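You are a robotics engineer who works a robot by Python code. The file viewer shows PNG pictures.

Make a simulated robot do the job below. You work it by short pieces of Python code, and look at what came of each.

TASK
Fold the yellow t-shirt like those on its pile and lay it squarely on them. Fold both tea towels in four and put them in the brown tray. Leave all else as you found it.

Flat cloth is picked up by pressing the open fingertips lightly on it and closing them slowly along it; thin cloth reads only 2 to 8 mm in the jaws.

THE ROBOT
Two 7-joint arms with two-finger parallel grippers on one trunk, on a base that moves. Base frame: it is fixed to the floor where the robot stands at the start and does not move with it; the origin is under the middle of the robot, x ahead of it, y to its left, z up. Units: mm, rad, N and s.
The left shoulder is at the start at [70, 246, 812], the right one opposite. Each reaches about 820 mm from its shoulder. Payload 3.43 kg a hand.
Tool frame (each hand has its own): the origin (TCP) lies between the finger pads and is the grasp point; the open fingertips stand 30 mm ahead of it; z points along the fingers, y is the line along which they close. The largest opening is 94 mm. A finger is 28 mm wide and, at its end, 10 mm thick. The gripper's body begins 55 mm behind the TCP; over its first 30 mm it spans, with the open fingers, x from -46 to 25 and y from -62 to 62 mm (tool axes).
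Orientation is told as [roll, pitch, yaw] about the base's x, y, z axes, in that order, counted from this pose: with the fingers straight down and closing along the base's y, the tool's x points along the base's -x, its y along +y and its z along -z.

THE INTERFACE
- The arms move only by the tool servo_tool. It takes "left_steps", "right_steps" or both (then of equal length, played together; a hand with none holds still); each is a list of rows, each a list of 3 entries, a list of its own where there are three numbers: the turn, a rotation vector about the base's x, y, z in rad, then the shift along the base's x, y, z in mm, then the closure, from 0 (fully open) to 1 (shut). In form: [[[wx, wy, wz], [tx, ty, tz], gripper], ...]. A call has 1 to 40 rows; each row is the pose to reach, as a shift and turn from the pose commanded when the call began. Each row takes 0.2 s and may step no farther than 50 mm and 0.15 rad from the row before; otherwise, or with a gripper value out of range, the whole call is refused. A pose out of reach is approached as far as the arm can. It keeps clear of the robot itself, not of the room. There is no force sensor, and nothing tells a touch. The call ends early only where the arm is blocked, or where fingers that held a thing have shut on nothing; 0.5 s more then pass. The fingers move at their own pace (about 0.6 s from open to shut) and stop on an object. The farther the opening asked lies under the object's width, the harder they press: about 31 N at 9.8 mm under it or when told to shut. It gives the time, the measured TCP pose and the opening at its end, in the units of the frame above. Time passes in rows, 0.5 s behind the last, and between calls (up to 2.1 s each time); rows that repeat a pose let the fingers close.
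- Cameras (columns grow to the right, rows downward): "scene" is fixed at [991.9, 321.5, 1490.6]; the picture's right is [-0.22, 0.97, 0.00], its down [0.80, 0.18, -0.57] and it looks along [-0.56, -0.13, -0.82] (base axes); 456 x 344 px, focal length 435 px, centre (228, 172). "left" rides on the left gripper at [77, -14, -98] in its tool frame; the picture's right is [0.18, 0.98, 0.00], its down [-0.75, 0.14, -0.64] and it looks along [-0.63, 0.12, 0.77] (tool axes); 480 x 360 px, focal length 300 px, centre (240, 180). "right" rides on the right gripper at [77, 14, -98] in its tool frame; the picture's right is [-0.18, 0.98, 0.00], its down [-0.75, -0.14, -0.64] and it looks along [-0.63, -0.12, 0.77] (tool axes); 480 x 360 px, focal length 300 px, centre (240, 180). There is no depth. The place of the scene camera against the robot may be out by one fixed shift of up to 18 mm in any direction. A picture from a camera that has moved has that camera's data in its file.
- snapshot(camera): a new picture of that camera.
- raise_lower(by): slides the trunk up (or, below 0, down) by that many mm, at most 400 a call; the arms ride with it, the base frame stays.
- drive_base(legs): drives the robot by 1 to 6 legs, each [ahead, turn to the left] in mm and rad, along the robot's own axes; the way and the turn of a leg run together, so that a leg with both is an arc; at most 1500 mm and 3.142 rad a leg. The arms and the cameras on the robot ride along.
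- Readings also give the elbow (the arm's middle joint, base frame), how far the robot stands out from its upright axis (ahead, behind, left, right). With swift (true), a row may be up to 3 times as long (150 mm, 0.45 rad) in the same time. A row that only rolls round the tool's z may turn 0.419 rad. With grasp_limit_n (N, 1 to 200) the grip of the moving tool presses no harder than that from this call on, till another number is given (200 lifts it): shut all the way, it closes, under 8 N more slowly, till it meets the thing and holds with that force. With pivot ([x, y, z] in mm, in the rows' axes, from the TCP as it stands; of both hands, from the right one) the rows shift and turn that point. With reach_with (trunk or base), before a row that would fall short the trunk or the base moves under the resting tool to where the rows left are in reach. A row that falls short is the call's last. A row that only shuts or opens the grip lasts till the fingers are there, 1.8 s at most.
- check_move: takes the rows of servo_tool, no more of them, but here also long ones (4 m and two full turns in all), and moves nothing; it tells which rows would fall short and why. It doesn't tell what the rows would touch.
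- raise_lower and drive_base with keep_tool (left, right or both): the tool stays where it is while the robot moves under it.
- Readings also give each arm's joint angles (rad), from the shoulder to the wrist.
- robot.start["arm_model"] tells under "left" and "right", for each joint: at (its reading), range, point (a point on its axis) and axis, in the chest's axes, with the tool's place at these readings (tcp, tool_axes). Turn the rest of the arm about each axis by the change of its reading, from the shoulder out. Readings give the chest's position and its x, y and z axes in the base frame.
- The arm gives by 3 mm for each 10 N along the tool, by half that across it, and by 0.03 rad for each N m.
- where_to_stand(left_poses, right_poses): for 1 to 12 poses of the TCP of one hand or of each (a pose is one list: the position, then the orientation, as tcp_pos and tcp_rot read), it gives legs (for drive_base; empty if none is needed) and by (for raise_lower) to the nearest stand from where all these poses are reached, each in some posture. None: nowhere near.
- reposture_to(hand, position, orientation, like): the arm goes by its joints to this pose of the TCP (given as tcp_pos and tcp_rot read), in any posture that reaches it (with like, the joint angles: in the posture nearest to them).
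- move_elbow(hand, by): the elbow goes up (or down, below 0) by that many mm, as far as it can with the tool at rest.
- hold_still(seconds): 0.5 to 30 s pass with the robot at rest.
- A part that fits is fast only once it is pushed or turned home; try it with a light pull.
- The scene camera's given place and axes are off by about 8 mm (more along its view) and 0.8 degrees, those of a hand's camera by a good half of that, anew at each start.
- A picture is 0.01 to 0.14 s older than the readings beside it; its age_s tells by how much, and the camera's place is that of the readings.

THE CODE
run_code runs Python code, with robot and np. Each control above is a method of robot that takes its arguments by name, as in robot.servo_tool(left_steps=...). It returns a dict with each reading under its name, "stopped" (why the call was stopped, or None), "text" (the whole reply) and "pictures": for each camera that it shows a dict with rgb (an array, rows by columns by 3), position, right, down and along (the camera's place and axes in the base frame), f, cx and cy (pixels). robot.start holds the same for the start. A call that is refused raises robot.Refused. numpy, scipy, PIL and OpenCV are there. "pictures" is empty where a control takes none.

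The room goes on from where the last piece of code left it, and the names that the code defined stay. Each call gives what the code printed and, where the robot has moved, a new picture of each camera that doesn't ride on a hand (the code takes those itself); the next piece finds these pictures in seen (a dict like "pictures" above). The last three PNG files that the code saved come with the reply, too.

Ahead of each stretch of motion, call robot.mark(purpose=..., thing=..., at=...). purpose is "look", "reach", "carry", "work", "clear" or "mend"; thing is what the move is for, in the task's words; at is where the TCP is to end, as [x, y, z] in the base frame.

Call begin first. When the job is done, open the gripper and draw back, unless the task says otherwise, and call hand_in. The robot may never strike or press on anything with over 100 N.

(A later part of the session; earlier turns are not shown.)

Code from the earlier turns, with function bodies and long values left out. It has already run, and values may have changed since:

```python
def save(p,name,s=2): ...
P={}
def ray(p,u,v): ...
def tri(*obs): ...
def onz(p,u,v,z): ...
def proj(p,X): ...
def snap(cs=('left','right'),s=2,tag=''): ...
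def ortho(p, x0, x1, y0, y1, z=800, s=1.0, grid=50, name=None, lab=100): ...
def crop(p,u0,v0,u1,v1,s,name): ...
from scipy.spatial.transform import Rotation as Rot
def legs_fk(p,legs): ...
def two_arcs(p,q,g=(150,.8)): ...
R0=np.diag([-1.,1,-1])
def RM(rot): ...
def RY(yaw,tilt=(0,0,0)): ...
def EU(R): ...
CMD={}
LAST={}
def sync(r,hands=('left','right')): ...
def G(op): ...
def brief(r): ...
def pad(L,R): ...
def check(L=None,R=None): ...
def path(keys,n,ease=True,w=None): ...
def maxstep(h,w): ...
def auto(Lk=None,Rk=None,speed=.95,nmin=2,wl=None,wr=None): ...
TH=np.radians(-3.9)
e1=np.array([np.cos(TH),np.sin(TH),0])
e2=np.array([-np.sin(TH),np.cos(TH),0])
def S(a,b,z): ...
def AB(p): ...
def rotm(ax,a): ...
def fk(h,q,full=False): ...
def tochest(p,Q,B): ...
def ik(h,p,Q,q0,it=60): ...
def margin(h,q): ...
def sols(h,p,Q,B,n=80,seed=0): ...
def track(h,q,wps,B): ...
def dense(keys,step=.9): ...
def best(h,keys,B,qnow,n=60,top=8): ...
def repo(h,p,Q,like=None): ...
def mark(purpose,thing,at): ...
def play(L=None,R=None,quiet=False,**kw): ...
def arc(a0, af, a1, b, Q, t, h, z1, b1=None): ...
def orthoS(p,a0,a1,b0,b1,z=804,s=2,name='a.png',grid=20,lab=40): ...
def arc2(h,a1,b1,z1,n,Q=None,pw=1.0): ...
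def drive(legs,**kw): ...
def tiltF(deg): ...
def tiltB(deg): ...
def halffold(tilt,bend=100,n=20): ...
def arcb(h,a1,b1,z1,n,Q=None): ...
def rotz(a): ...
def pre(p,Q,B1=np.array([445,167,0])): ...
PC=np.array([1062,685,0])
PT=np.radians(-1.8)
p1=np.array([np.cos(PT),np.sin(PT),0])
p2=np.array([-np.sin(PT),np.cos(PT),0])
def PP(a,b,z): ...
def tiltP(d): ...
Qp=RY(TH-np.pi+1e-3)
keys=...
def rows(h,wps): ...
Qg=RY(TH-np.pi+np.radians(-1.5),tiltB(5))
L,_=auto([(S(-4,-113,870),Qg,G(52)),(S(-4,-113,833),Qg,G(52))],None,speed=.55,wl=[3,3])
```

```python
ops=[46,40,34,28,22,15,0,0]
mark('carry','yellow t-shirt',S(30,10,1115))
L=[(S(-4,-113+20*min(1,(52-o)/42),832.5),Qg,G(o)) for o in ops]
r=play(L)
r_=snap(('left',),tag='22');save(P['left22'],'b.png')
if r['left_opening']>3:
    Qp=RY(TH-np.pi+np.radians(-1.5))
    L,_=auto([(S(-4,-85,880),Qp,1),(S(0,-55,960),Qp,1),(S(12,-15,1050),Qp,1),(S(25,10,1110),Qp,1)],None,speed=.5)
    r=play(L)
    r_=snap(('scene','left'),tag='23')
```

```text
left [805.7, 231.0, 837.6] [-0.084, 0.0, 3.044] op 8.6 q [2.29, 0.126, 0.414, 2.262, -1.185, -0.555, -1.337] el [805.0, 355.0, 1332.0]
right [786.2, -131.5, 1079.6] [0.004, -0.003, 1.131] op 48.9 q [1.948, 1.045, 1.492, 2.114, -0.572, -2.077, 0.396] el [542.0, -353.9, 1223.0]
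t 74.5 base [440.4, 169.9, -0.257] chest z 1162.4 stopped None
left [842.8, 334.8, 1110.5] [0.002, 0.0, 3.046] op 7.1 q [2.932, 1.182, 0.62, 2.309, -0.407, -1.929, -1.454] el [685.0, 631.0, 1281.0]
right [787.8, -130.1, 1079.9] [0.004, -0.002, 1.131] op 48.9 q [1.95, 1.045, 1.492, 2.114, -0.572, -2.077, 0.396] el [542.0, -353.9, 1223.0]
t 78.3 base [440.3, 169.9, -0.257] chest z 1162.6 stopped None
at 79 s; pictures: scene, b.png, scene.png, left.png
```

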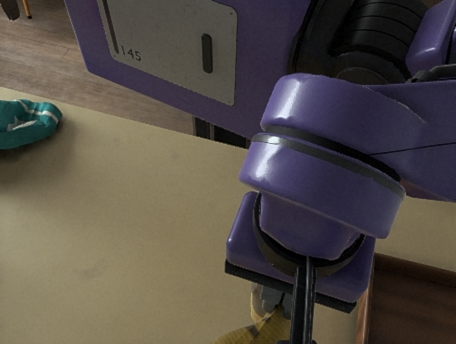

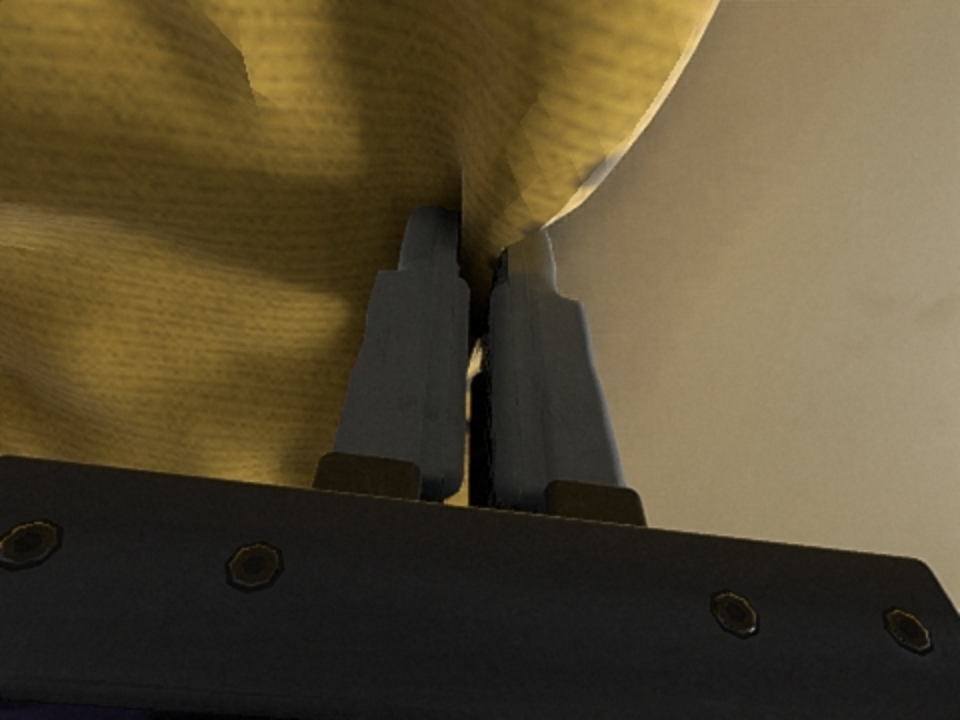

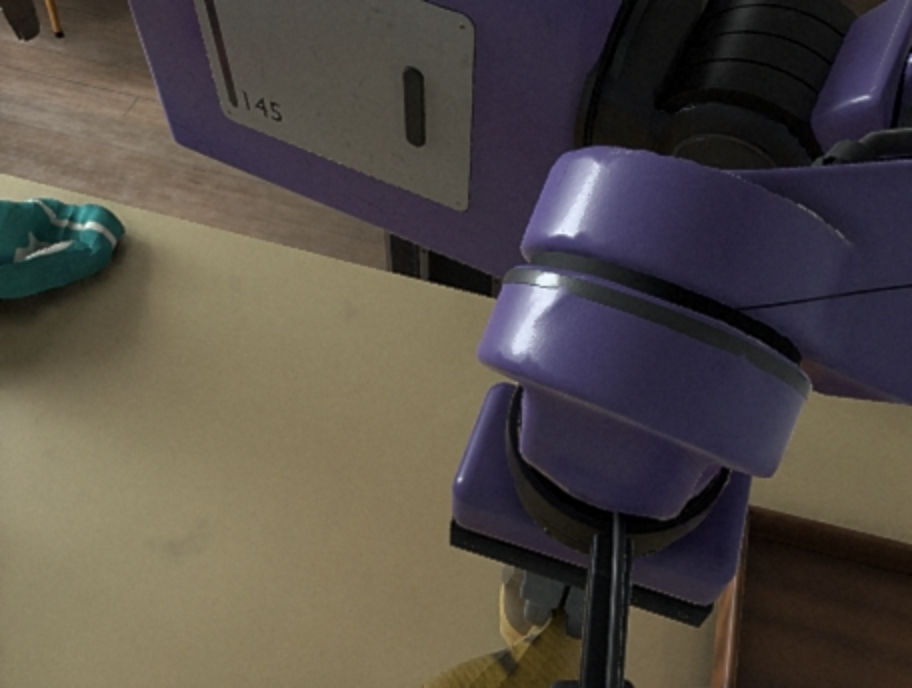

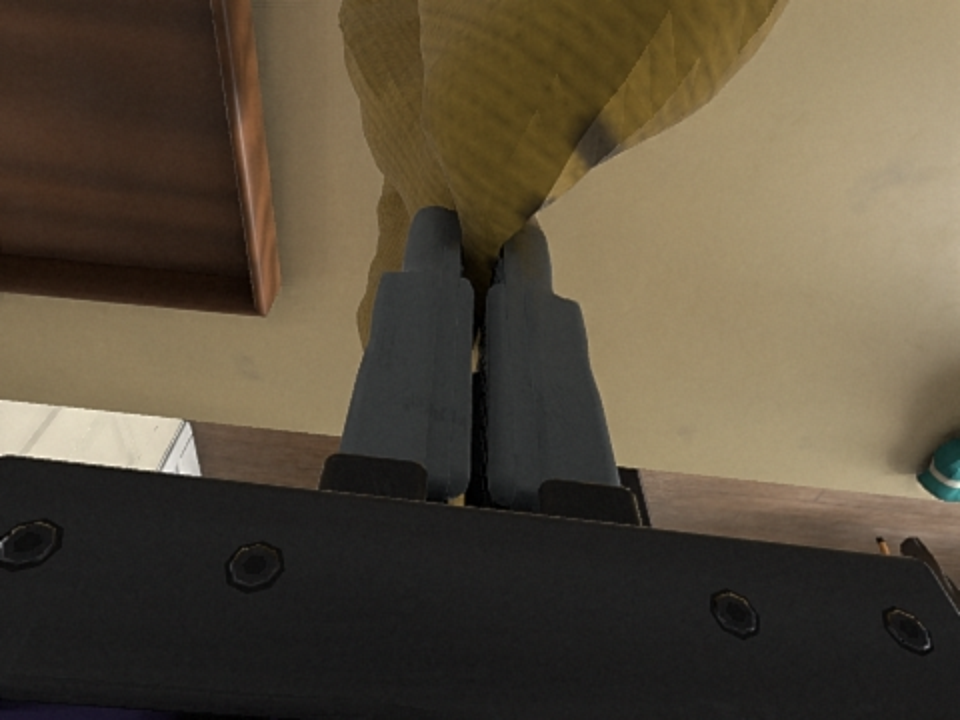

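```python
def lookQ(yaw,up): # tool tilted forward (away from the camera side) by up degrees
    return rotz(yaw)@rotm([0,1,0],-np.radians(up))@R0
mark('look','yellow t-shirt (hanging)',[790,-110,1100])
_,R=auto(None,[(np.array([790,-110,1100]),lookQ(1.45,42),0.)])
r=play(None,R)
r_=snap(('right',),tag='24')
```

```text
left [842.4, 334.5, 1110.0] [0.002, 0.0, 3.046] op 7.1 q [2.932, 1.182, 0.62, 2.309, -0.407, -1.927, -1.454] el [685.0, 631.0, 1281.0]
right [790.1, -110.0, 1100.2] [0.0, -0.735, 1.447] op 94.1 q [1.696, 1.316, 1.672, 2.082, -0.391, -1.546, -0.497] el [475.0, -375.0, 1178.0]
t 81.4 base [440.3, 169.9, -0.257] chest z 1162.5 stopped None
at 82 s; pictures: scene, right.png
```

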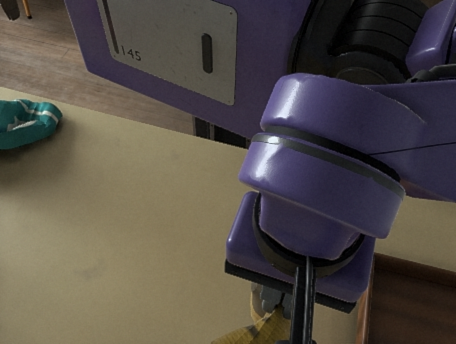

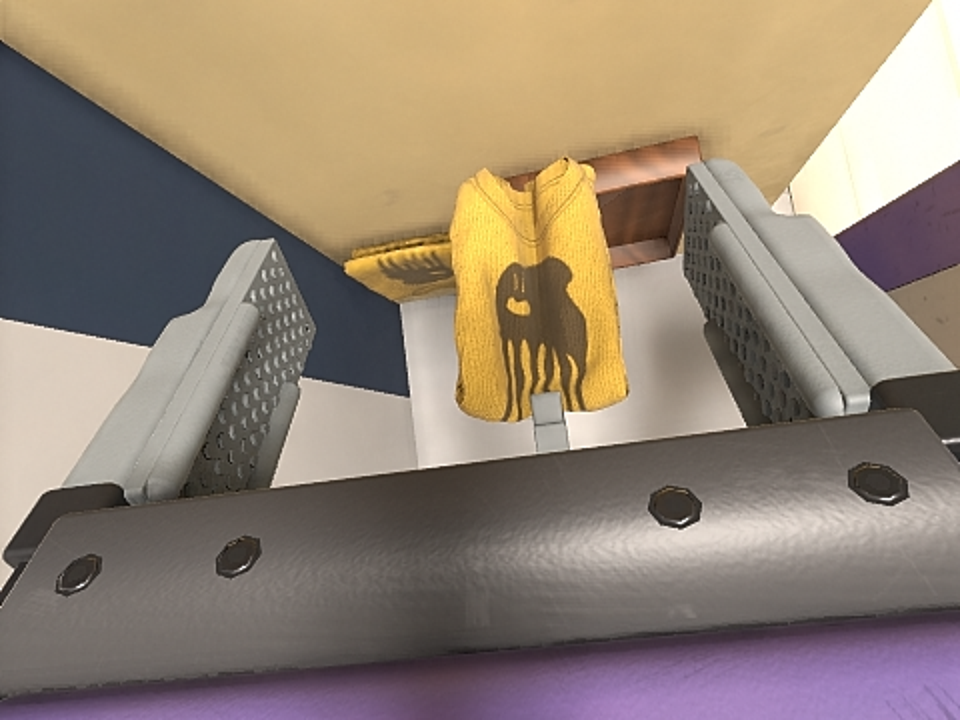

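```python
def onplane(p,u,v,X0,n):
    o,d=ray(p,u,v);return o+d*((np.array(X0)-o)@n)/(d@n)
r24=P['right24']
for off in (0,-20):
  for n,u,v in [('neckA',485,167),('neckB',567,157),('shA',459,187),('shB',594,168),('topA',457,402),('topB',629,395),('tip',546,392),('top',505,421),('midA',449,235),('midB',607,245)]:
    x=onplane(r24,u/2,v/2,S(0,10+off,0),e2);print(off,n,x.round(),AB(x))
crop(r24,200,60,340,230,6,'c.png')
```

```text
0 neckA [871. 332. 841.] [53.5 10. ]
0 neckB [789. 338. 849.] [-28.5  10. ]
0 shA [900. 330. 857.] [82.6 10. ]
0 shB [765. 340. 865.] [-52.4  10. ]
0 topA [ 928.  328. 1073.] [111.2  10. ]
0 topB [ 767.  339. 1089.] [-50.7  10. ]
0 tip [ 842.  334. 1075.] [24.4 10. ]
0 top [ 884.  331. 1097.] [66.9 10. ]
0 midA [916. 329. 905.] [98.9 10. ]
0 midB [764. 340. 944.] [-52.8  10. ]
-20 neckA [867. 313. 851.] [ 51. -10.]
-20 neckB [788. 318. 858.] [-28.1 -10. ]
-20 shA [895. 311. 866.] [ 79. -10.]
-20 shB [765. 320. 874.] [-51.2 -10. ]
-20 topA [ 922.  309. 1075.] [106.6 -10. ]
-20 topB [ 766.  319. 1090.] [-49.6 -10. ]
-20 tip [ 839.  314. 1077.] [ 22.9 -10. ]
-20 top [ 880.  312. 1098.] [ 63.9 -10. ]
-20 midA [910. 310. 912.] [ 94.8 -10. ]
-20 midB [764. 320. 950.] [-51.6 -10. ]
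at 82 s; pictures: c.png
```

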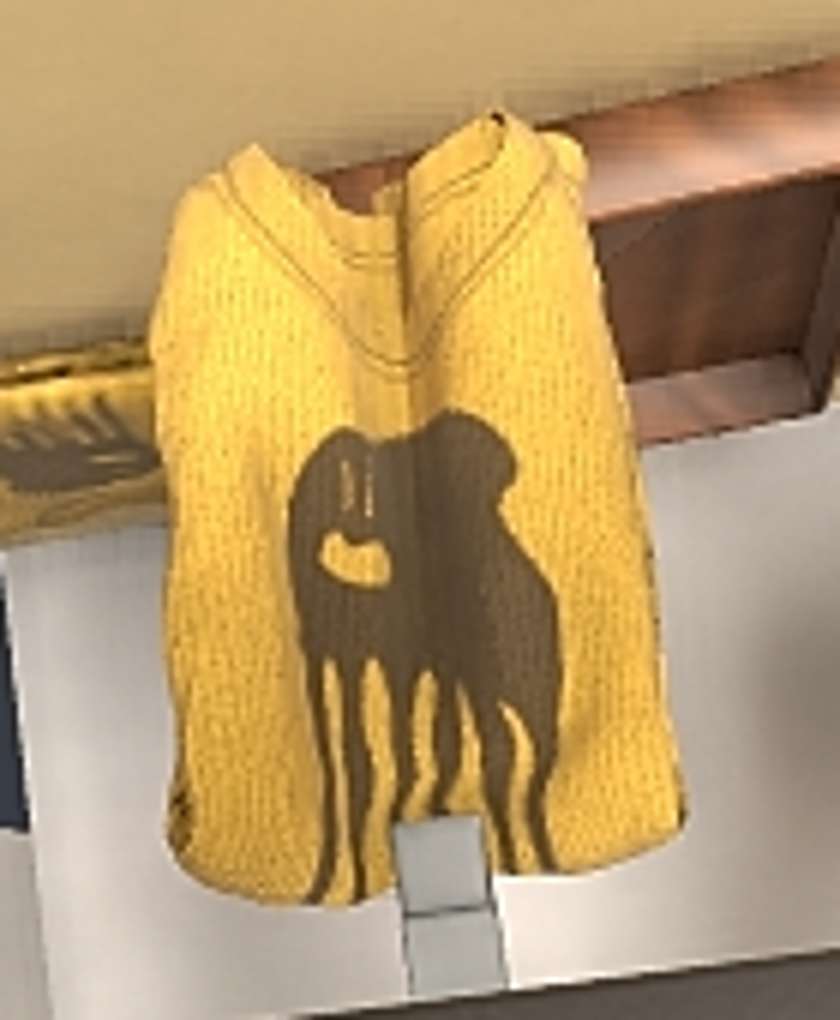

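```python
def F2T(F,Q): return np.array(F,float)-30*Q[:,2]
Qa=RY(PT,tiltP(22))
ks=[(np.array([890,380,1130]),RY(-2.6),1),(np.array([985,540,1135]),RY(-1.35),1),(F2T(PP(0,105,1092),Qa),Qa,1)]
L,_=auto(ks,None,speed=.8)
print(len(L));c=check(L)
if 'short' not in c['text']:
    mark('carry','yellow t-shirt (to its pile)',PP(0,-118,863))
    r=play(L)
    r_=snap(tag='25')
```

```text
34
every row is in reach
left [1065.3, 778.9, 1119.1] [0.384, 0.0, -0.035] op 6.5 q [2.361, 1.138, 0.7, 0.784, -1.007, -1.944, 0.353] el [746.0, 608.0, 1245.0]
right [790.3, -109.6, 1099.9] [0.0, -0.733, 1.445] op 94.1 q [1.698, 1.316, 1.672, 2.082, -0.391, -1.548, -0.496] el [475.0, -375.0, 1178.0]
t 89.2 base [440.3, 169.9, -0.257] chest z 1161.8 stopped None
at 90 s; pictures: scene, left.png, right.png
```

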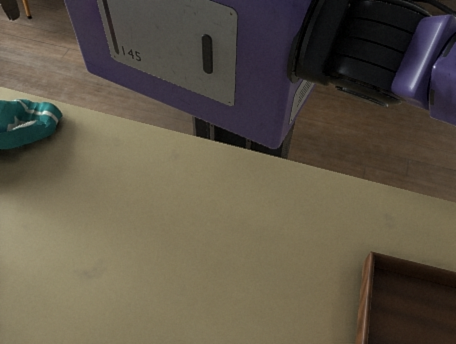

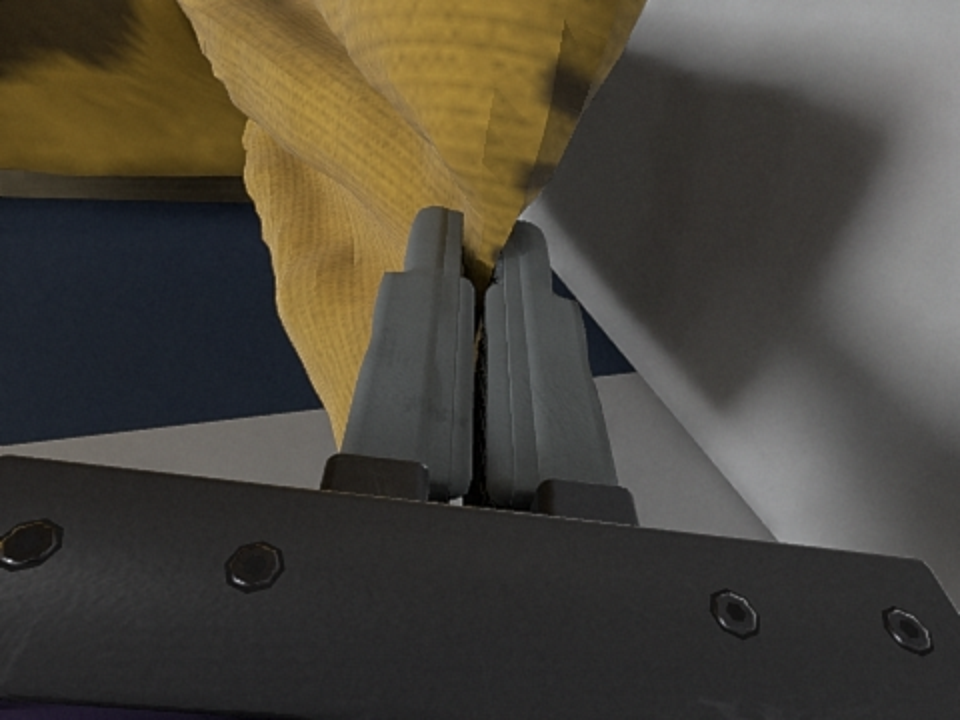

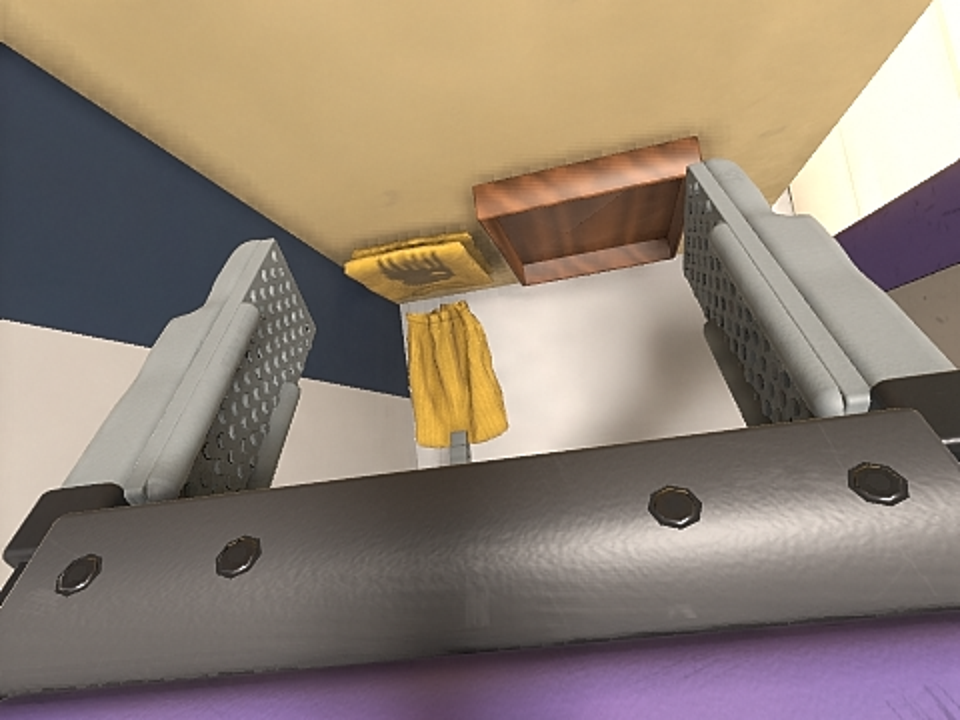

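```python
r25,l25=P['right25'],P['left25']
crop(r25,160,100,280,240,7,'c.png')
def PB(p): d=np.array([p[0],p[1],0])-PC;return np.round([d@p1,d@p2],1)
for n,u,v in [('botA',408,316),('botB',466,302),('topA',417,442),('topB',507,428),('tip',458,431),('midA',410,375),('midB',491,355)]:
    x=onplane(r25,u/2,v/2,PP(0,110,0),p2);print(n,x.round(),PB(x))
for n,u,v in [('pile far',0,170),('pile far',243,177)]:
    x=onz(l25,u/2,v/2,830);print(n,x.round(),PB(x))
for n,u,v in [('wall',0,197),('wall',247,202)]:
    x=onz(l25,u/2,v/2,802);print(n,x.round(),PB(x))
for n,u,v in [('pile noseA',345,268),('pile noseB',460,241)]:
    x=onplane(r25,u/2,v/2,PP(0,-108,0),p2);print(n,x.round(),PB(x))
print(tri((r25,408/2,316/2),(l25,245/2,125/2)))
```

```text
botA [1141.  793.  861.] [ 76.1 110. ]
botB [1029.  796.  854.] [-36.5 110. ]
topA [1150.  792. 1093.] [ 85.1 110. ]
topB [ 984.  797. 1089.] [-81.3 110. ]
tip [1072.  795. 1083.] [  7. 110.]
midA [1150.  792.  971.] [ 84.6 110. ]
midB [996. 797. 958.] [-69.7 110. ]
pile far [1156.  632.  830.] [ 95.9 -50. ]
pile far [1163.  753.  830.] [99.  71.4]
wall [1186.  620.  802.] [125.5 -61.5]
wall [1194.  756.  802.] [130.1  74.8]
pile noseA [1152.  574.  825.] [  93.7 -108. ]
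pile noseB [970. 580. 819.] [ -88.6 -108. ]
(array([1121.5,  753.5,  869.5]), [5.4, 5.4])
at 90 s; pictures: c.png
```

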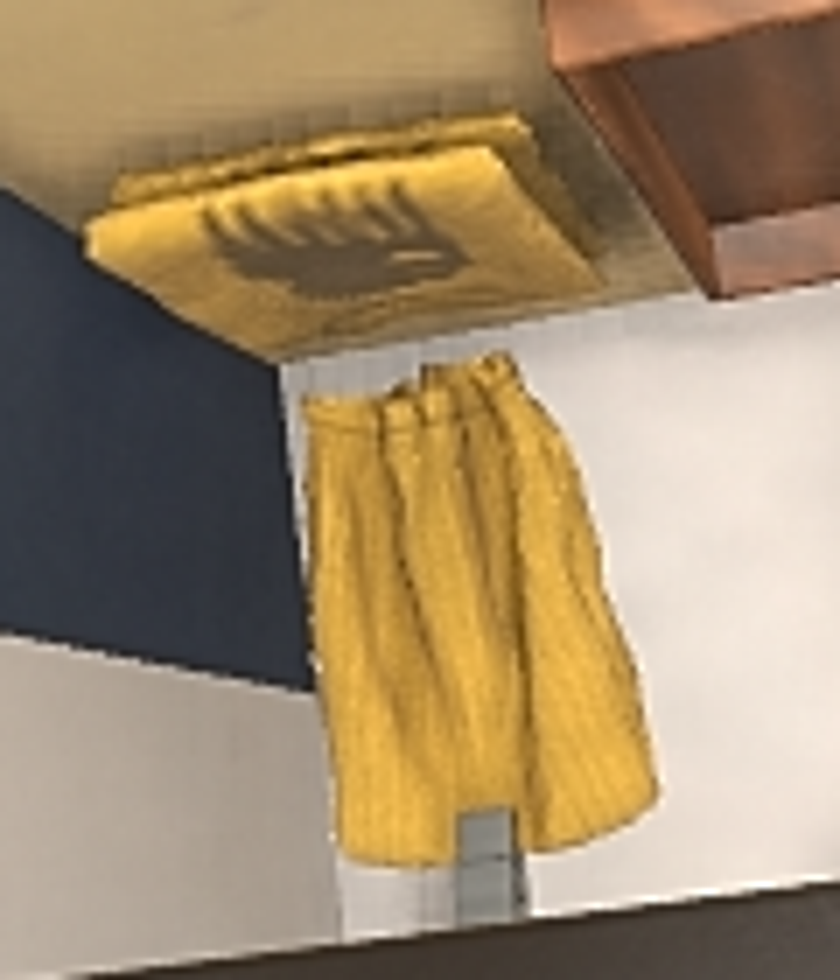

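```python
def kp(b,z,t,a=3):
    Q=RY(PT,tiltP(t));return (F2T(PP(a,b,z),Q),Q,1.)
L=path([CMD['left'],kp(140,1082,28),kp(150,1062,30),kp(115,1030,33),kp(25,962,44),kp(-55,890,57),kp(-92,853,65)],26)
print(maxstep('left',L));c=check(L)
if 'short' not in c['text']:
    mark('carry','yellow t-shirt (lay it on the pile)',L[-1][0])
    r=play(L)
    r_=snap(tag='26')
    crop(P['right26'],160,90,280,190,8,'c.png')
```

```text
0.3729124480858821
every row is in reach
left [1061.1, 565.6, 865.1] [1.131, 0.0, -0.031] op 6.5 q [1.785, 0.654, 0.452, 1.316, -1.295, -1.864, 1.55] el [843.0, 491.0, 1187.0]
right [790.2, -109.9, 1099.8] [0.0, -0.735, 1.445] op 94.1 q [1.696, 1.316, 1.67, 2.082, -0.393, -1.546, -0.496] el [475.0, -375.0, 1178.0]
t 97.3 base [440.3, 169.9, -0.257] chest z 1162.6 stopped None
at 98 s; pictures: scene, left.png, right.png, c.png
```

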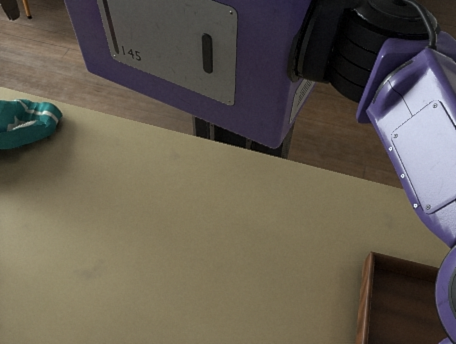

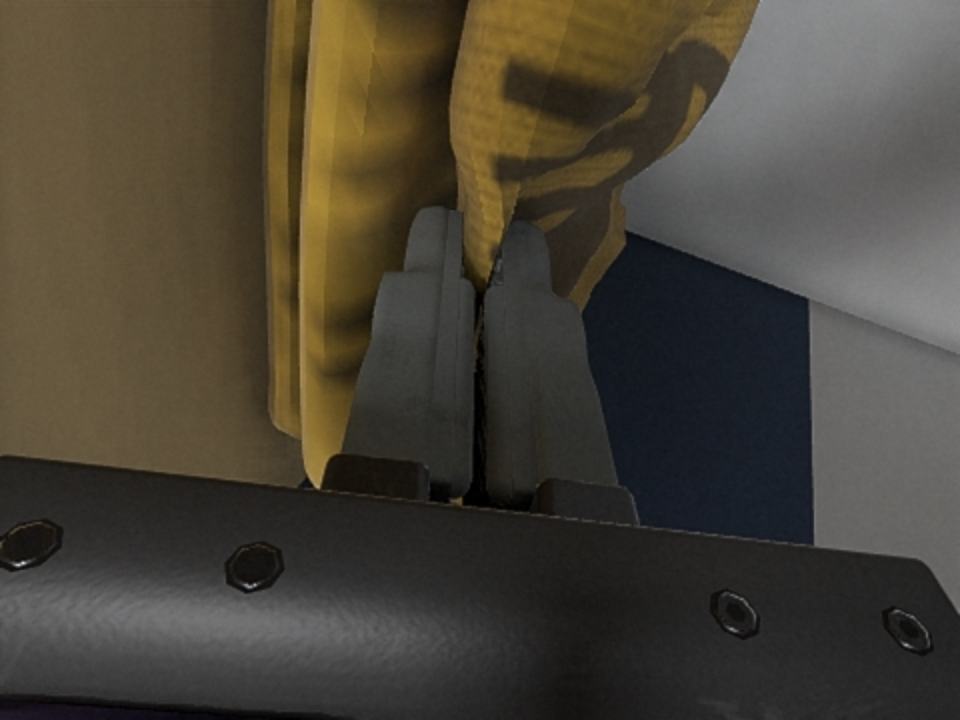

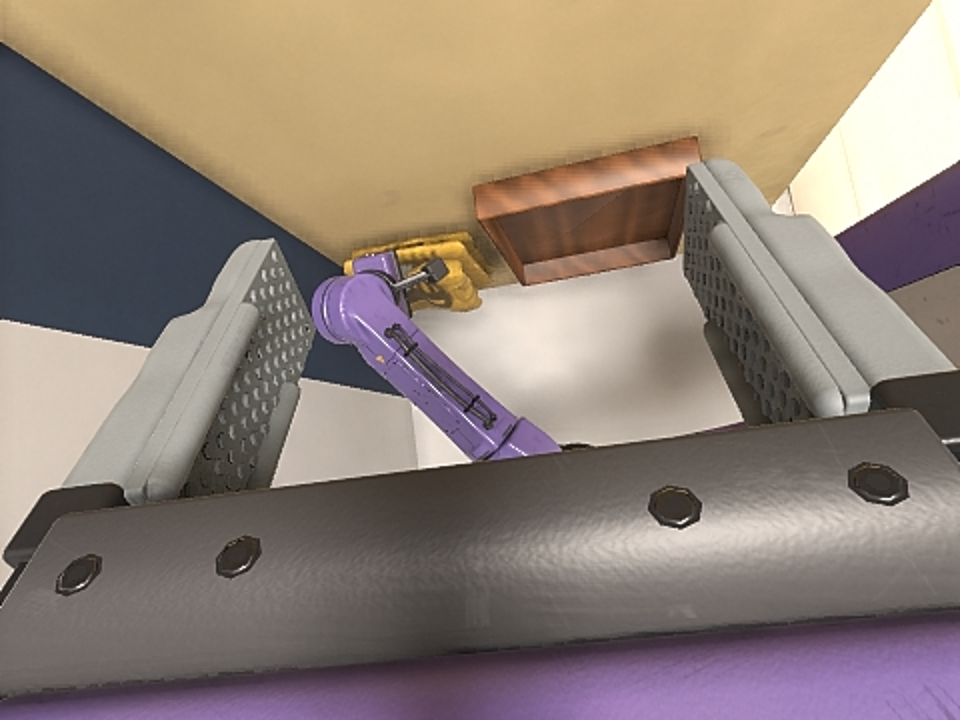

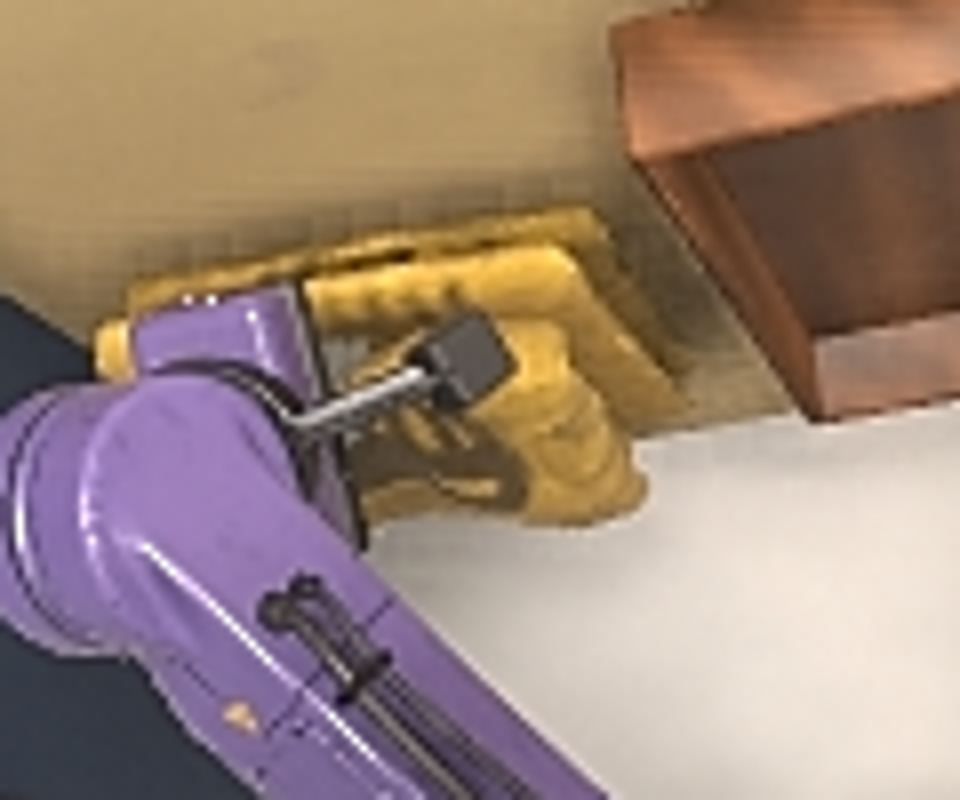

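```python
print(CMD['left'][0],CMD['left'][2]);brief(LAST)
r_=snap(tag='27')
r27=P['right27']
for b in (-100,-50,0,50,100):
    print(b,[ (n,onplane(r27,160+u/8,90+v/8,PP(0,b,0),p2).round()) for n,u,v in [('corner',565,325),('bulge',650,485),('top',580,528)]])
crop(r27,160,90,280,190,8,'c.png')
```

```text
[1061.25469538  565.7753468   865.67854785] 1.0
left [1061.1, 565.6, 865.1] [1.131, 0.0, -0.031] op 6.5 q [1.785, 0.654, 0.452, 1.316, -1.295, -1.864, 1.55] el [843.0, 491.0, 1187.0]
right [790.2, -109.9, 1099.8] [0.0, -0.735, 1.445] op 94.1 q [1.696, 1.316, 1.67, 2.082, -0.393, -1.546, -0.496] el [475.0, -375.0, 1178.0]
t 97.3 base [440.3, 169.9, -0.257] chest z 1162.6 stopped None
-100 [('corner', array([974., 588., 847.])), ('bulge', array([950., 588., 912.])), ('top', array([978., 588., 923.]))]
-50 [('corner', array([987., 637., 831.])), ('bulge', array([962., 638., 899.])), ('top', array([991., 637., 911.]))]
0 [('corner', array([1000.,  687.,  814.])), ('bulge', array([973., 688., 886.])), ('top', array([1004.,  687.,  899.]))]
50 [('corner', array([1013.,  737.,  797.])), ('bulge', array([985., 737., 874.])), ('top', array([1017.,  736.,  887.]))]
100 [('corner', array([1026.,  786.,  781.])), ('bulge', array([996., 787., 861.])), ('top', array([1030.,  786.,  875.]))]
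at 98 s; pictures: left.png, right.png, c.png
```

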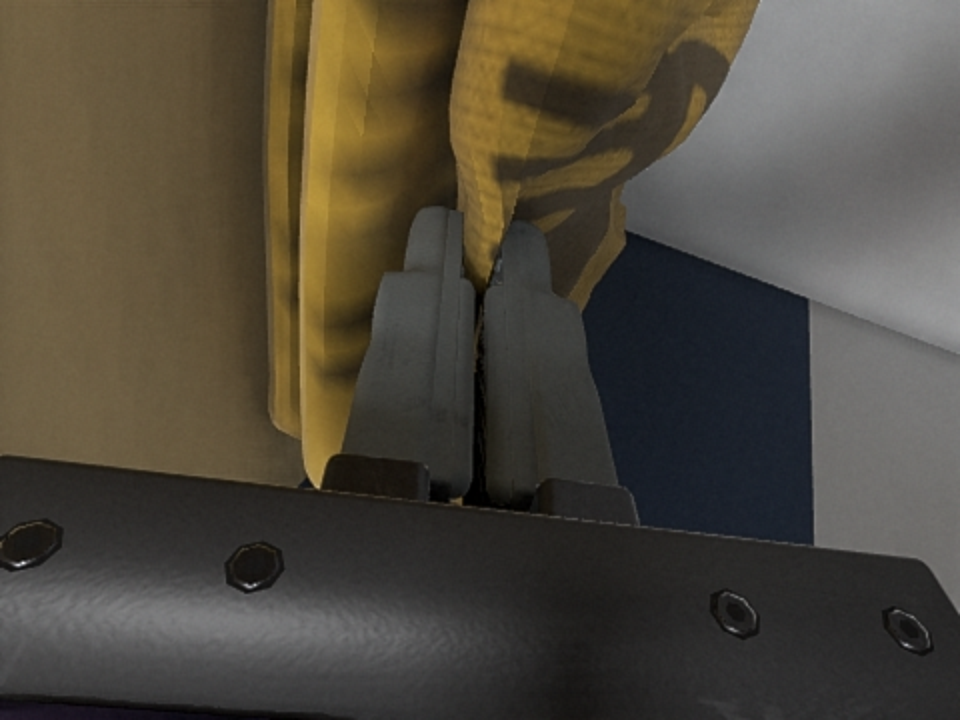

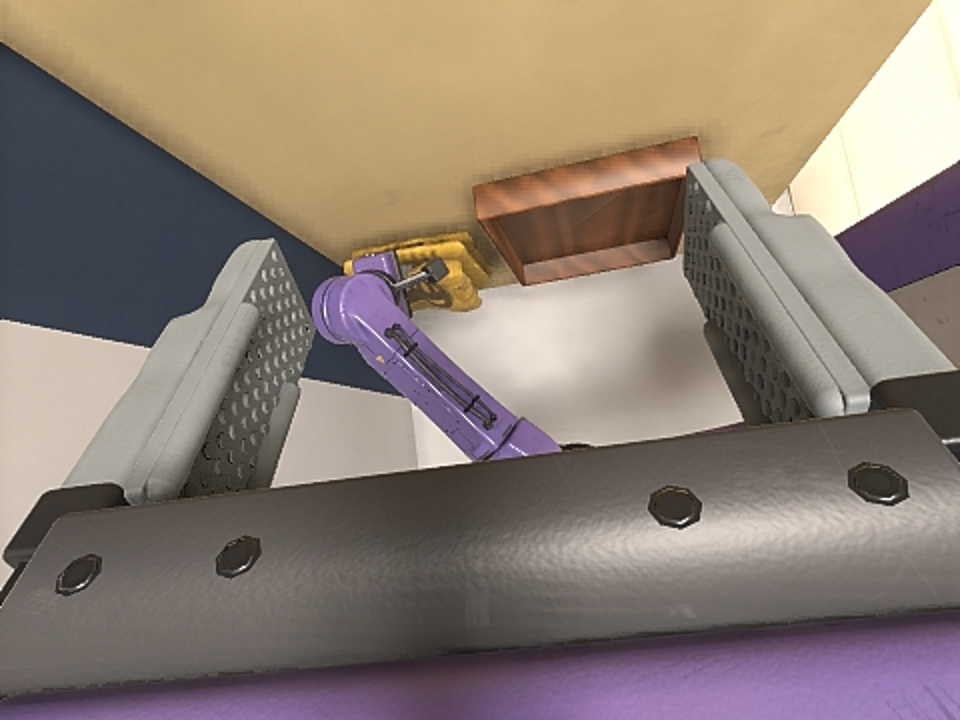

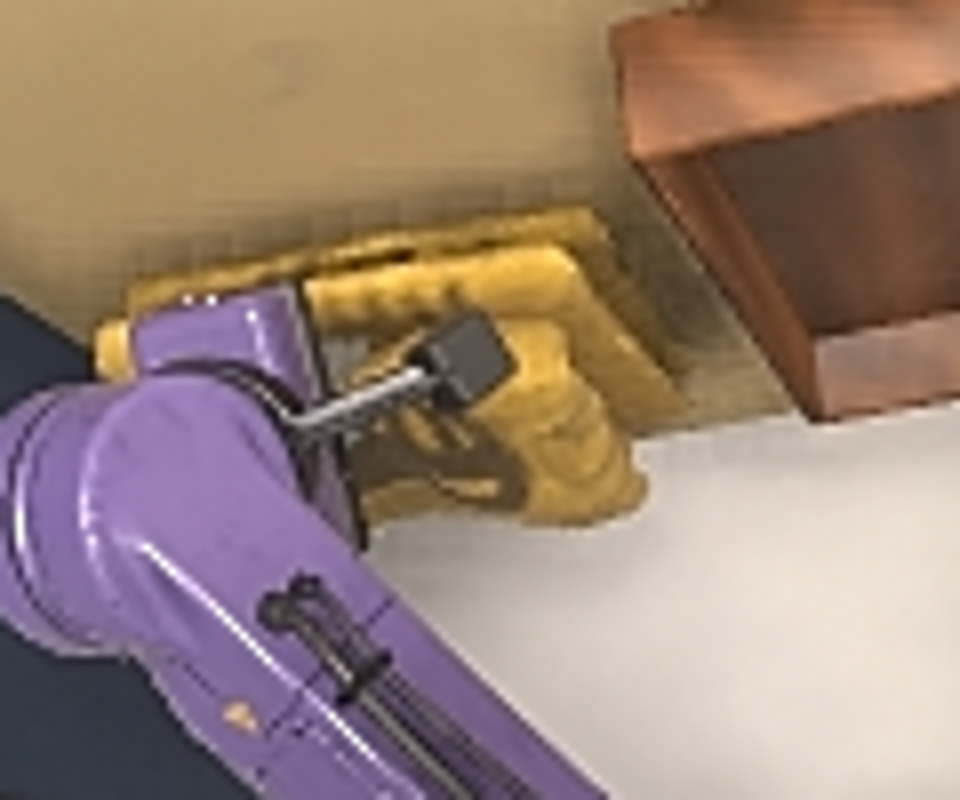

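```python
mark('mend','yellow t-shirt (draw it flat on the pile)',kp(-127,855,65)[0])
L=path([CMD['left'],kp(-127,855,65)],5)
r=play(L)
r_=snap(tag='28')
crop(P['right28'],160,90,280,190,8,'c.png')
```

```text
left [1060.0, 531.3, 867.9] [1.138, 0.002, -0.031] op 6.5 q [1.785, 0.574, 0.452, 1.319, -1.204, -1.911, 1.602] el [850.0, 469.0, 1190.0]
right [790.1, -109.9, 1099.9] [0.0, -0.735, 1.445] op 94.1 q [1.696, 1.316, 1.67, 2.082, -0.393, -1.546, -0.496] el [475.0, -375.0, 1178.0]
t 98.9 base [440.3, 169.9, -0.257] chest z 1162.6 stopped None
at 100 s; pictures: scene, left.png, right.png, c.png
```

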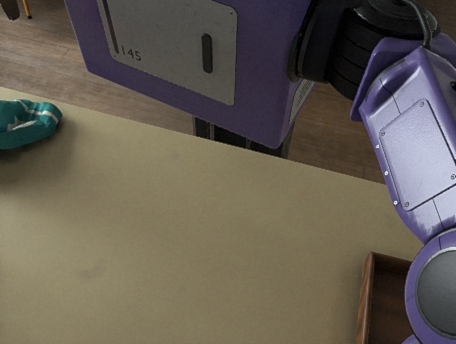

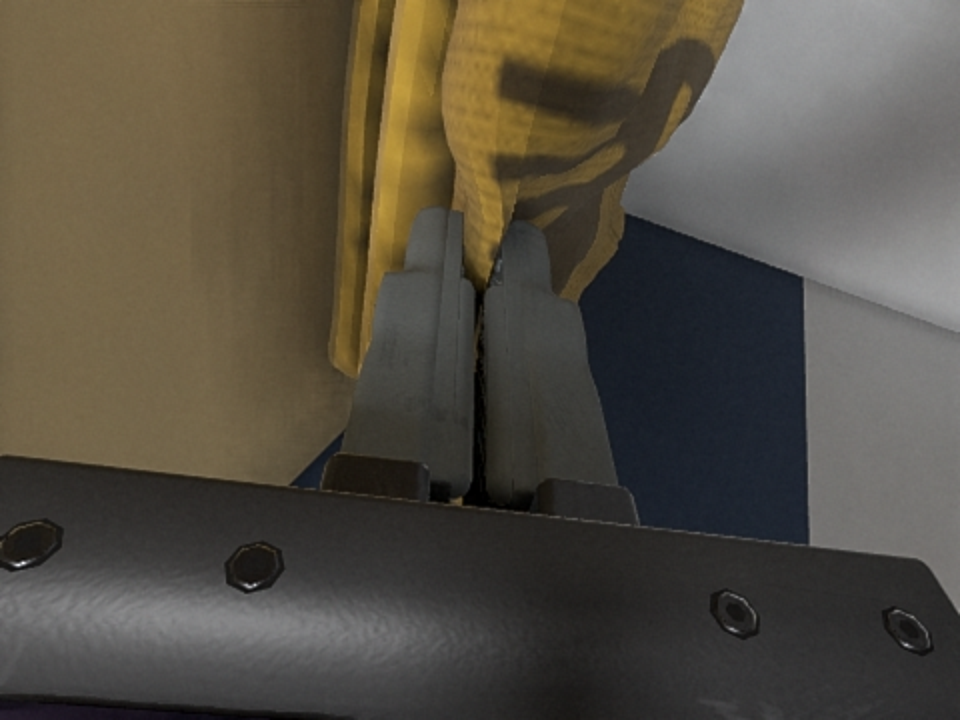

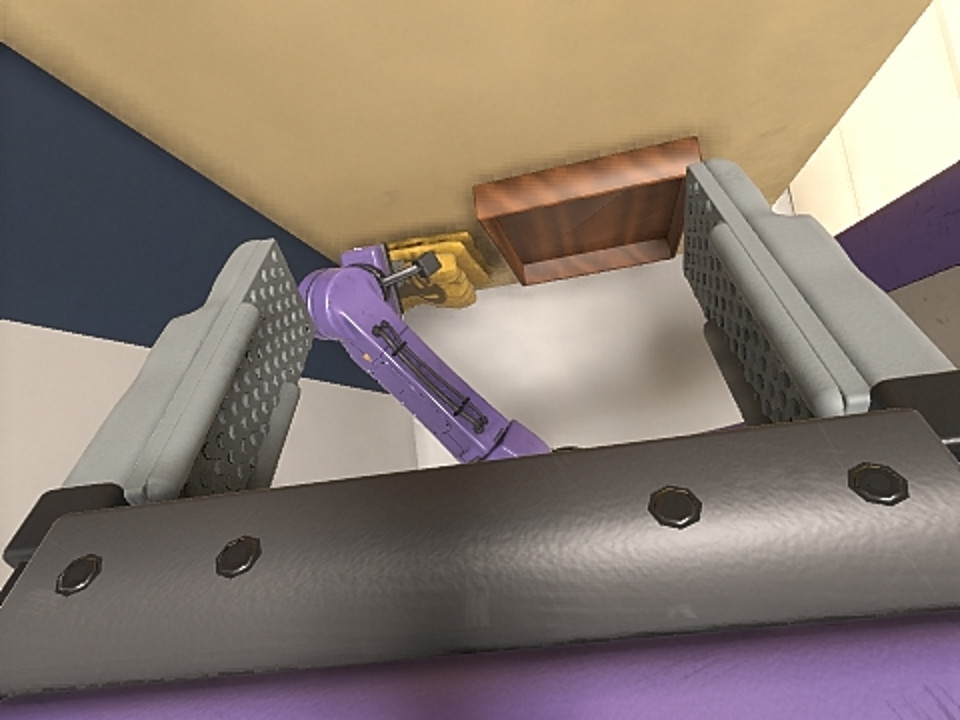

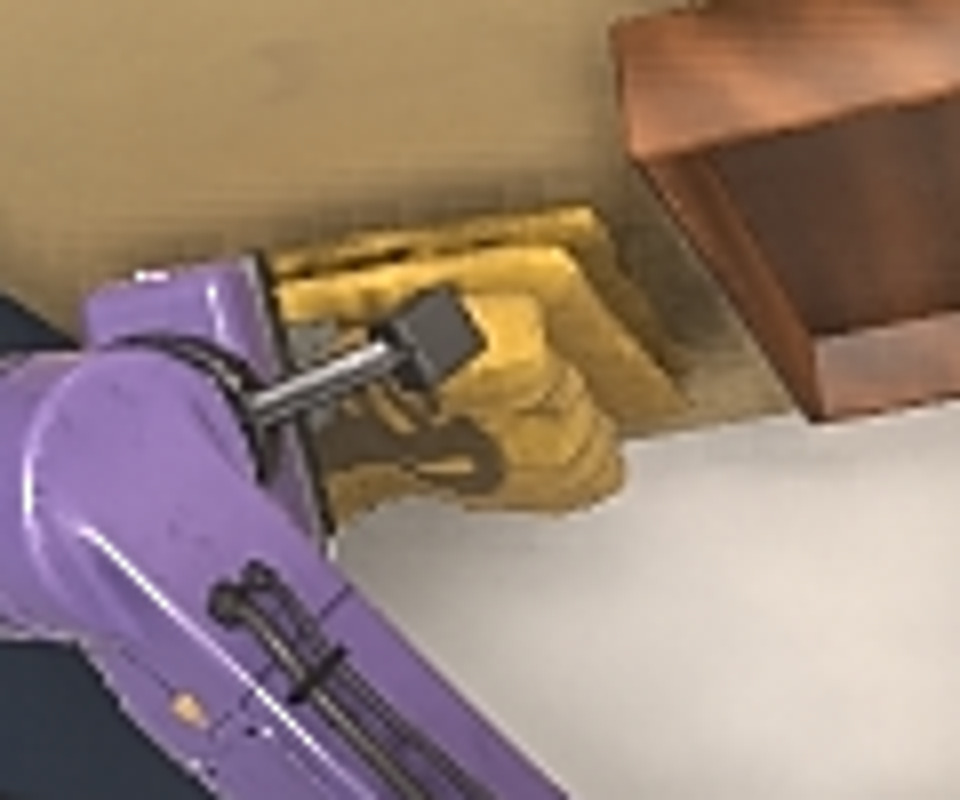

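```python
def segd(A,B,Cc,D,n=7):
    s=np.linspace(0,1,n)
    X=A[...,None,:]+(B-A)[...,None,:]*s[:,None];Y=Cc[...,None,:]+(D-Cc)[...,None,:]*s[:,None]
    return np.linalg.norm(X[...,:,None,:]-Y[...,None,:,:],axis=-1).min((-1,-2))
def wallgap(X):
    d=X-np.array([1190,690,0]);far=-(d@e1)
    d=X-np.array([1060,955,0]);lf=-(d@e2)
    return np.minimum(far,lf)
sw=np.linspace(0,2*np.pi,24,endpoint=False)
def arm(h,F,Q,Bs):
    sg=1 if h=='left' else -1;Rb=rotz(Bs[2]);O=np.array([Bs[0],Bs[1],Bs[3]])
    Sh=O+Rb@np.array([70,246*sg,0]);z=Q[:,2];W=F-220*z;d=np.linalg.norm(W-Sh);u=(W-Sh)/d
    m=min(612-d,d-255);dd=np.clip(d,100,624)
    x=(291**2-336**2+dd**2)/(2*dd);rr=np.sqrt(max(291**2-x*x,1));v=np.cross(u,[0,0,1]);v/=np.linalg.norm(v);w=np.cross(v,u)
    E=Sh+x*u+rr*(np.cos(sw)[:,None]*v+np.sin(sw)[:,None]*w)
    Ec=(E-O)@Rb;lat=Ec[:,1]*sg-246
    f=(W-E)/336;bend=np.degrees(np.arccos(np.clip(f@z,-1,1)))
    q1=np.arctan2(Ec[:,0]-70,-Ec[:,2]);q1=np.where(q1<-1.5,q1+2*np.pi,q1)
    cam=F-30*z+Q@np.array([85,-14*sg,-105])
    mm=np.minimum.reduce([lat+85,(112-bend)*5,(2.7-q1)*200,E[:,2]-950,wallgap(E)-75-15,np.full(24,min(m,wallgap(W)-65-12,wallgap(cam)-30-12,cam[2]-30-855))])
    return dict(S=Sh,E=E,W=W,G=F-90*z,cam=cam,m=mm)
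def pair(a,b):
    ia=np.argsort(-a['m'])[:8];ib=np.argsort(-b['m'])[:8]
    Ea=np.repeat(a['E'][ia][:,None],8,1);Eb=np.repeat(b['E'][ib][None],8,0);T=lambda X:np.broadcast_to(X,Ea.shape)
    c=np.minimum.reduce([segd(Ea,T(a['W']),Eb,T(b['W']))-125,segd(Ea,T(a['W']),T(b['W']),T(b['G']))-115,segd(T(a['W']),T(a['G']),Eb,T(b['W']))-115,segd(Ea,T(a['W']),T(b['cam']),T(b['cam']))-90,segd(T(a['cam']),T(a['cam']),Eb,T(b['W']))-90])
    c=np.minimum(c,segd(a['W'],a['G'],b['W'],b['G'])-100)
    return np.minimum(np.minimum(a['m'][ia][:,None],b['m'][ib][None]),c).max()
def handQ(far,phi,tau):
    return Rot.from_rotvec(tiltP(tau)).as_matrix()@Rot.from_rotvec(-np.radians(phi)*p2).as_matrix()@RY(PT+(np.pi if far else 0))
def score(v,farh,mode):
    Bs=v[:4];pf,pn,t0,t1=v[4:8]
    cs=[Bs[:2]+rotz(Bs[2])[:2,:2]@np.array(c) for c in [(-90,130),(-90,-130),(-270,130),(-270,-130)]]
    m=min(-(0.998*(c[0]-437)-0.0675*c[1])-30 for c in cs)
    pts=[(125,1062,t0),(25,962,(t0+t1)/2),(-92,853,t1)] if mode=='fold' else [(-120,1062,t0),(-15,962,(t0+t1)/2),(95,853,t1)]
    for b,z,t in pts:
        nh='right' if farh=='left' else 'left'
        m=min(m,pair(arm(farh,PP(62,b,z),handQ(1,pf,t),Bs),arm(nh,PP(-62,b,z),handQ(0,pn,t),Bs)))
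    return m
from scipy.optimize import differential_evolution
import time
for farh in('left','right'):
  for mode in('fold','collar'):
    t=time.time()
    bd=[(250,500),(200,640),(-.5,1.0),(1080,1255),(10,35),(0,40)]+([(0,45),(15,65)] if mode=='fold' else [(-20,35),(-30,10)])
    o=differential_evolution(lambda v:-score(v,farh,mode),bd,maxiter=25,popsize=8,seed=1,polish=False,tol=0)
    print(farh,mode,round(-o.fun),o.x.round(2),round(time.time()-t))
```

```text
left fold 9 [ 4.91490e+02  6.15010e+02 -1.50000e-01  1.24479e+03  2.91400e+01
  3.96900e+01  4.24400e+01  3.17200e+01] 5
left collar 12 [ 4.92620e+02  6.18490e+02 -1.00000e-02  1.21207e+03  2.94800e+01
  3.97000e+01 -1.05900e+01  8.00000e+00] 5
right fold 13 [4.46000e+02 5.29510e+02 3.50000e-01 1.17243e+03 3.04700e+01 3.89600e+01
 2.24100e+01 1.63200e+01] 5
right collar 13 [ 4.7729e+02  6.1027e+02  1.7000e-01  1.2069e+03  3.0150e+01  3.9690e+01
 -1.7300e+00  9.4800e+00] 5
at 100 s; pictures: none, as the robot has not moved
```

```python
def arm(h,F,Q,Bs):
    sg=1 if h=='left' else -1;Rb=rotz(Bs[2]);O=np.array([Bs[0],Bs[1],Bs[3]])
    Sh=O+Rb@np.array([70,246*sg,0]);z=Q[:,2];W=F-220*z;d=np.linalg.norm(W-Sh);u=(W-Sh)/d
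    m=min(615-d,d-255,wallgap(Sh)-110);dd=np.clip(d,100,624)
    x=(291**2-336**2+dd**2)/(2*dd);rr=np.sqrt(max(291**2-x*x,1));v=np.cross(u,[0,0,1]);v/=np.linalg.norm(v);w=np.cross(v,u)
    E=Sh+x*u+rr*(np.cos(sw)[:,None]*v+np.sin(sw)[:,None]*w)
    Ec=(E-O)@Rb;lat=Ec[:,1]*sg-246
    f=(W-E)/336;bend=np.degrees(np.arccos(np.clip(f@z,-1,1)))
    q1=np.arctan2(Ec[:,0]-70,-Ec[:,2]);q1=np.where(q1<-1.5,q1+2*np.pi,q1)
    cam=F-30*z+Q@np.array([85,-14*sg,-105])
    mm=np.minimum.reduce([lat+95,(114-bend)*5,(2.8-q1)*200,E[:,2]-950,wallgap(E)-75,np.full(24,m)])
    return dict(S=Sh,E=E,W=W,G=F-90*z,cam=cam,m=mm)
def pair(a,b):
    ia=np.argsort(-a['m'])[:10];ib=np.argsort(-b['m'])[:10]
    Ea=np.repeat(a['E'][ia][:,None],10,1);Eb=np.repeat(b['E'][ib][None],10,0);T=lambda X:np.broadcast_to(X,Ea.shape)
    Ma=Ea+.75*(a['W']-Ea);Mb=Eb+.75*(b['W']-Eb)
    c=np.minimum.reduce([segd(Ea,Ma,Eb,T(b['W']))-115,segd(Ea,T(a['W']),Eb,Mb)-115,segd(Ea,Ma,T(b['W']),T(b['G']))-110,segd(T(a['W']),T(a['G']),Eb,Mb)-110])
    return np.minimum(np.minimum(a['m'][ia][:,None],b['m'][ib][None]),c).max()
for farh in('left','right'):
  for t1 in (30,45,60):
    bd=[(250,500),(200,640),(-.5,1.0),(1080,1255),(27,27.1),(36,36.1),(10,45),(t1,t1+.1)]
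    o=differential_evolution(lambda v:-score(v,farh,'fold'),bd,maxiter=40,popsize=8,seed=1,polish=False,tol=0)
    print(farh,t1,round(-o.fun),[round(float(x),2) for x in o.x])
```

```text
left 30 18 [489.81, 638.58, -0.3, 1252.68, 27.01, 36.08, 42.92, 30.05]
left 45 15 [490.3, 638.11, -0.32, 1229.68, 27.03, 36.04, 44.82, 45.02]
left 60 3 [499.7, 624.3, -0.33, 1166.61, 27.03, 36.06, 44.95, 60.01]
right 30 33 [467.41, 574.31, 0.18, 1233.09, 27.04, 36.0, 44.96, 30.06]
right 45 31 [470.67, 553.25, 0.16, 1184.09, 27.06, 36.09, 44.99, 45.06]
right 60 29 [483.64, 546.02, 0.09, 1213.47, 27.03, 36.09, 44.62, 60.06]
at 100 s; pictures: none, as the robot has not moved
```

```python
def setB():
    global BX,BH,bf,bl
    x,y,h=LAST['robot x, y, heading'];ax=LAST['chest axes'];BH=float(np.arctan2(ax[0][1],ax[0][0]));BX=np.array([LAST['chest position'][0],LAST['chest position'][1],0.])
    bf=np.array([np.cos(BH),np.sin(BH),0]);bl=np.array([-np.sin(BH),np.cos(BH),0])
setB();print(BX,BH)
def Bp(f,l,z): return BX+f*bf+l*bl+np.array([0,0,z])
def BF(p): d=np.array([p[0],p[1],0])-BX;return np.round([d@bf,d@bl],1)
def kb(f,l,z,t,yaw=-np.pi/2,g=1.):
    Q=RY(BH+yaw,-np.radians(t)*bl);return (F2T(Bp(f,l,z),Q),Q,g)
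Lk=[kp(-95,930,45),kp(-60,1030,20),(np.array([1045,500,1110]),RY(-.45),1),(np.array([1030,250,1100]),RY(-1.3,-np.radians(5)*bl),1),kb(625,-10,1045,10)]
Rk=[(np.array([690,-250,1110]),lookQ(1.0,30),0.)]
L,_=auto(Lk,None,speed=.9);R=path([CMD['right']]+Rk,10)
print(len(L),maxstep('right',R));c=check(L,R)
if 'short' not in c['text']:
    mark('mend','yellow t-shirt (back to the table to smooth it)',kb(410,-10,822,28)[0])
    r=play(L,R)
    r_=snap(tag='29')
    L2=path([CMD['left'],kb(605,-10,1015,12),kb(510,-10,925,20),kb(410,-10,822,28)],13)
    c=check(L2)
```

```text
[441.4 170.    0. ] -0.25506879537379556
27 0.4191232906914141
every row is in reach
left [1039.5, 4.2, 1075.1] [0.178, -0.004, -1.824] op 6.3 q [1.93, 0.019, 1.25, 0.927, -0.705, -1.719, -0.188] el [831.0, 299.0, 1256.0]
right [690.1, -250.0, 1109.9] [-0.002, -0.525, 1.003] op 94.1 q [1.751, 1.852, 1.784, 2.232, -0.387, -1.866, -0.195] el [324.0, -349.0, 1159.0]
t 106.1 base [440.3, 169.9, -0.257] chest z 1162.5 stopped None
every row is in reach
at 108 s; pictures: scene, left.png, right.png
```

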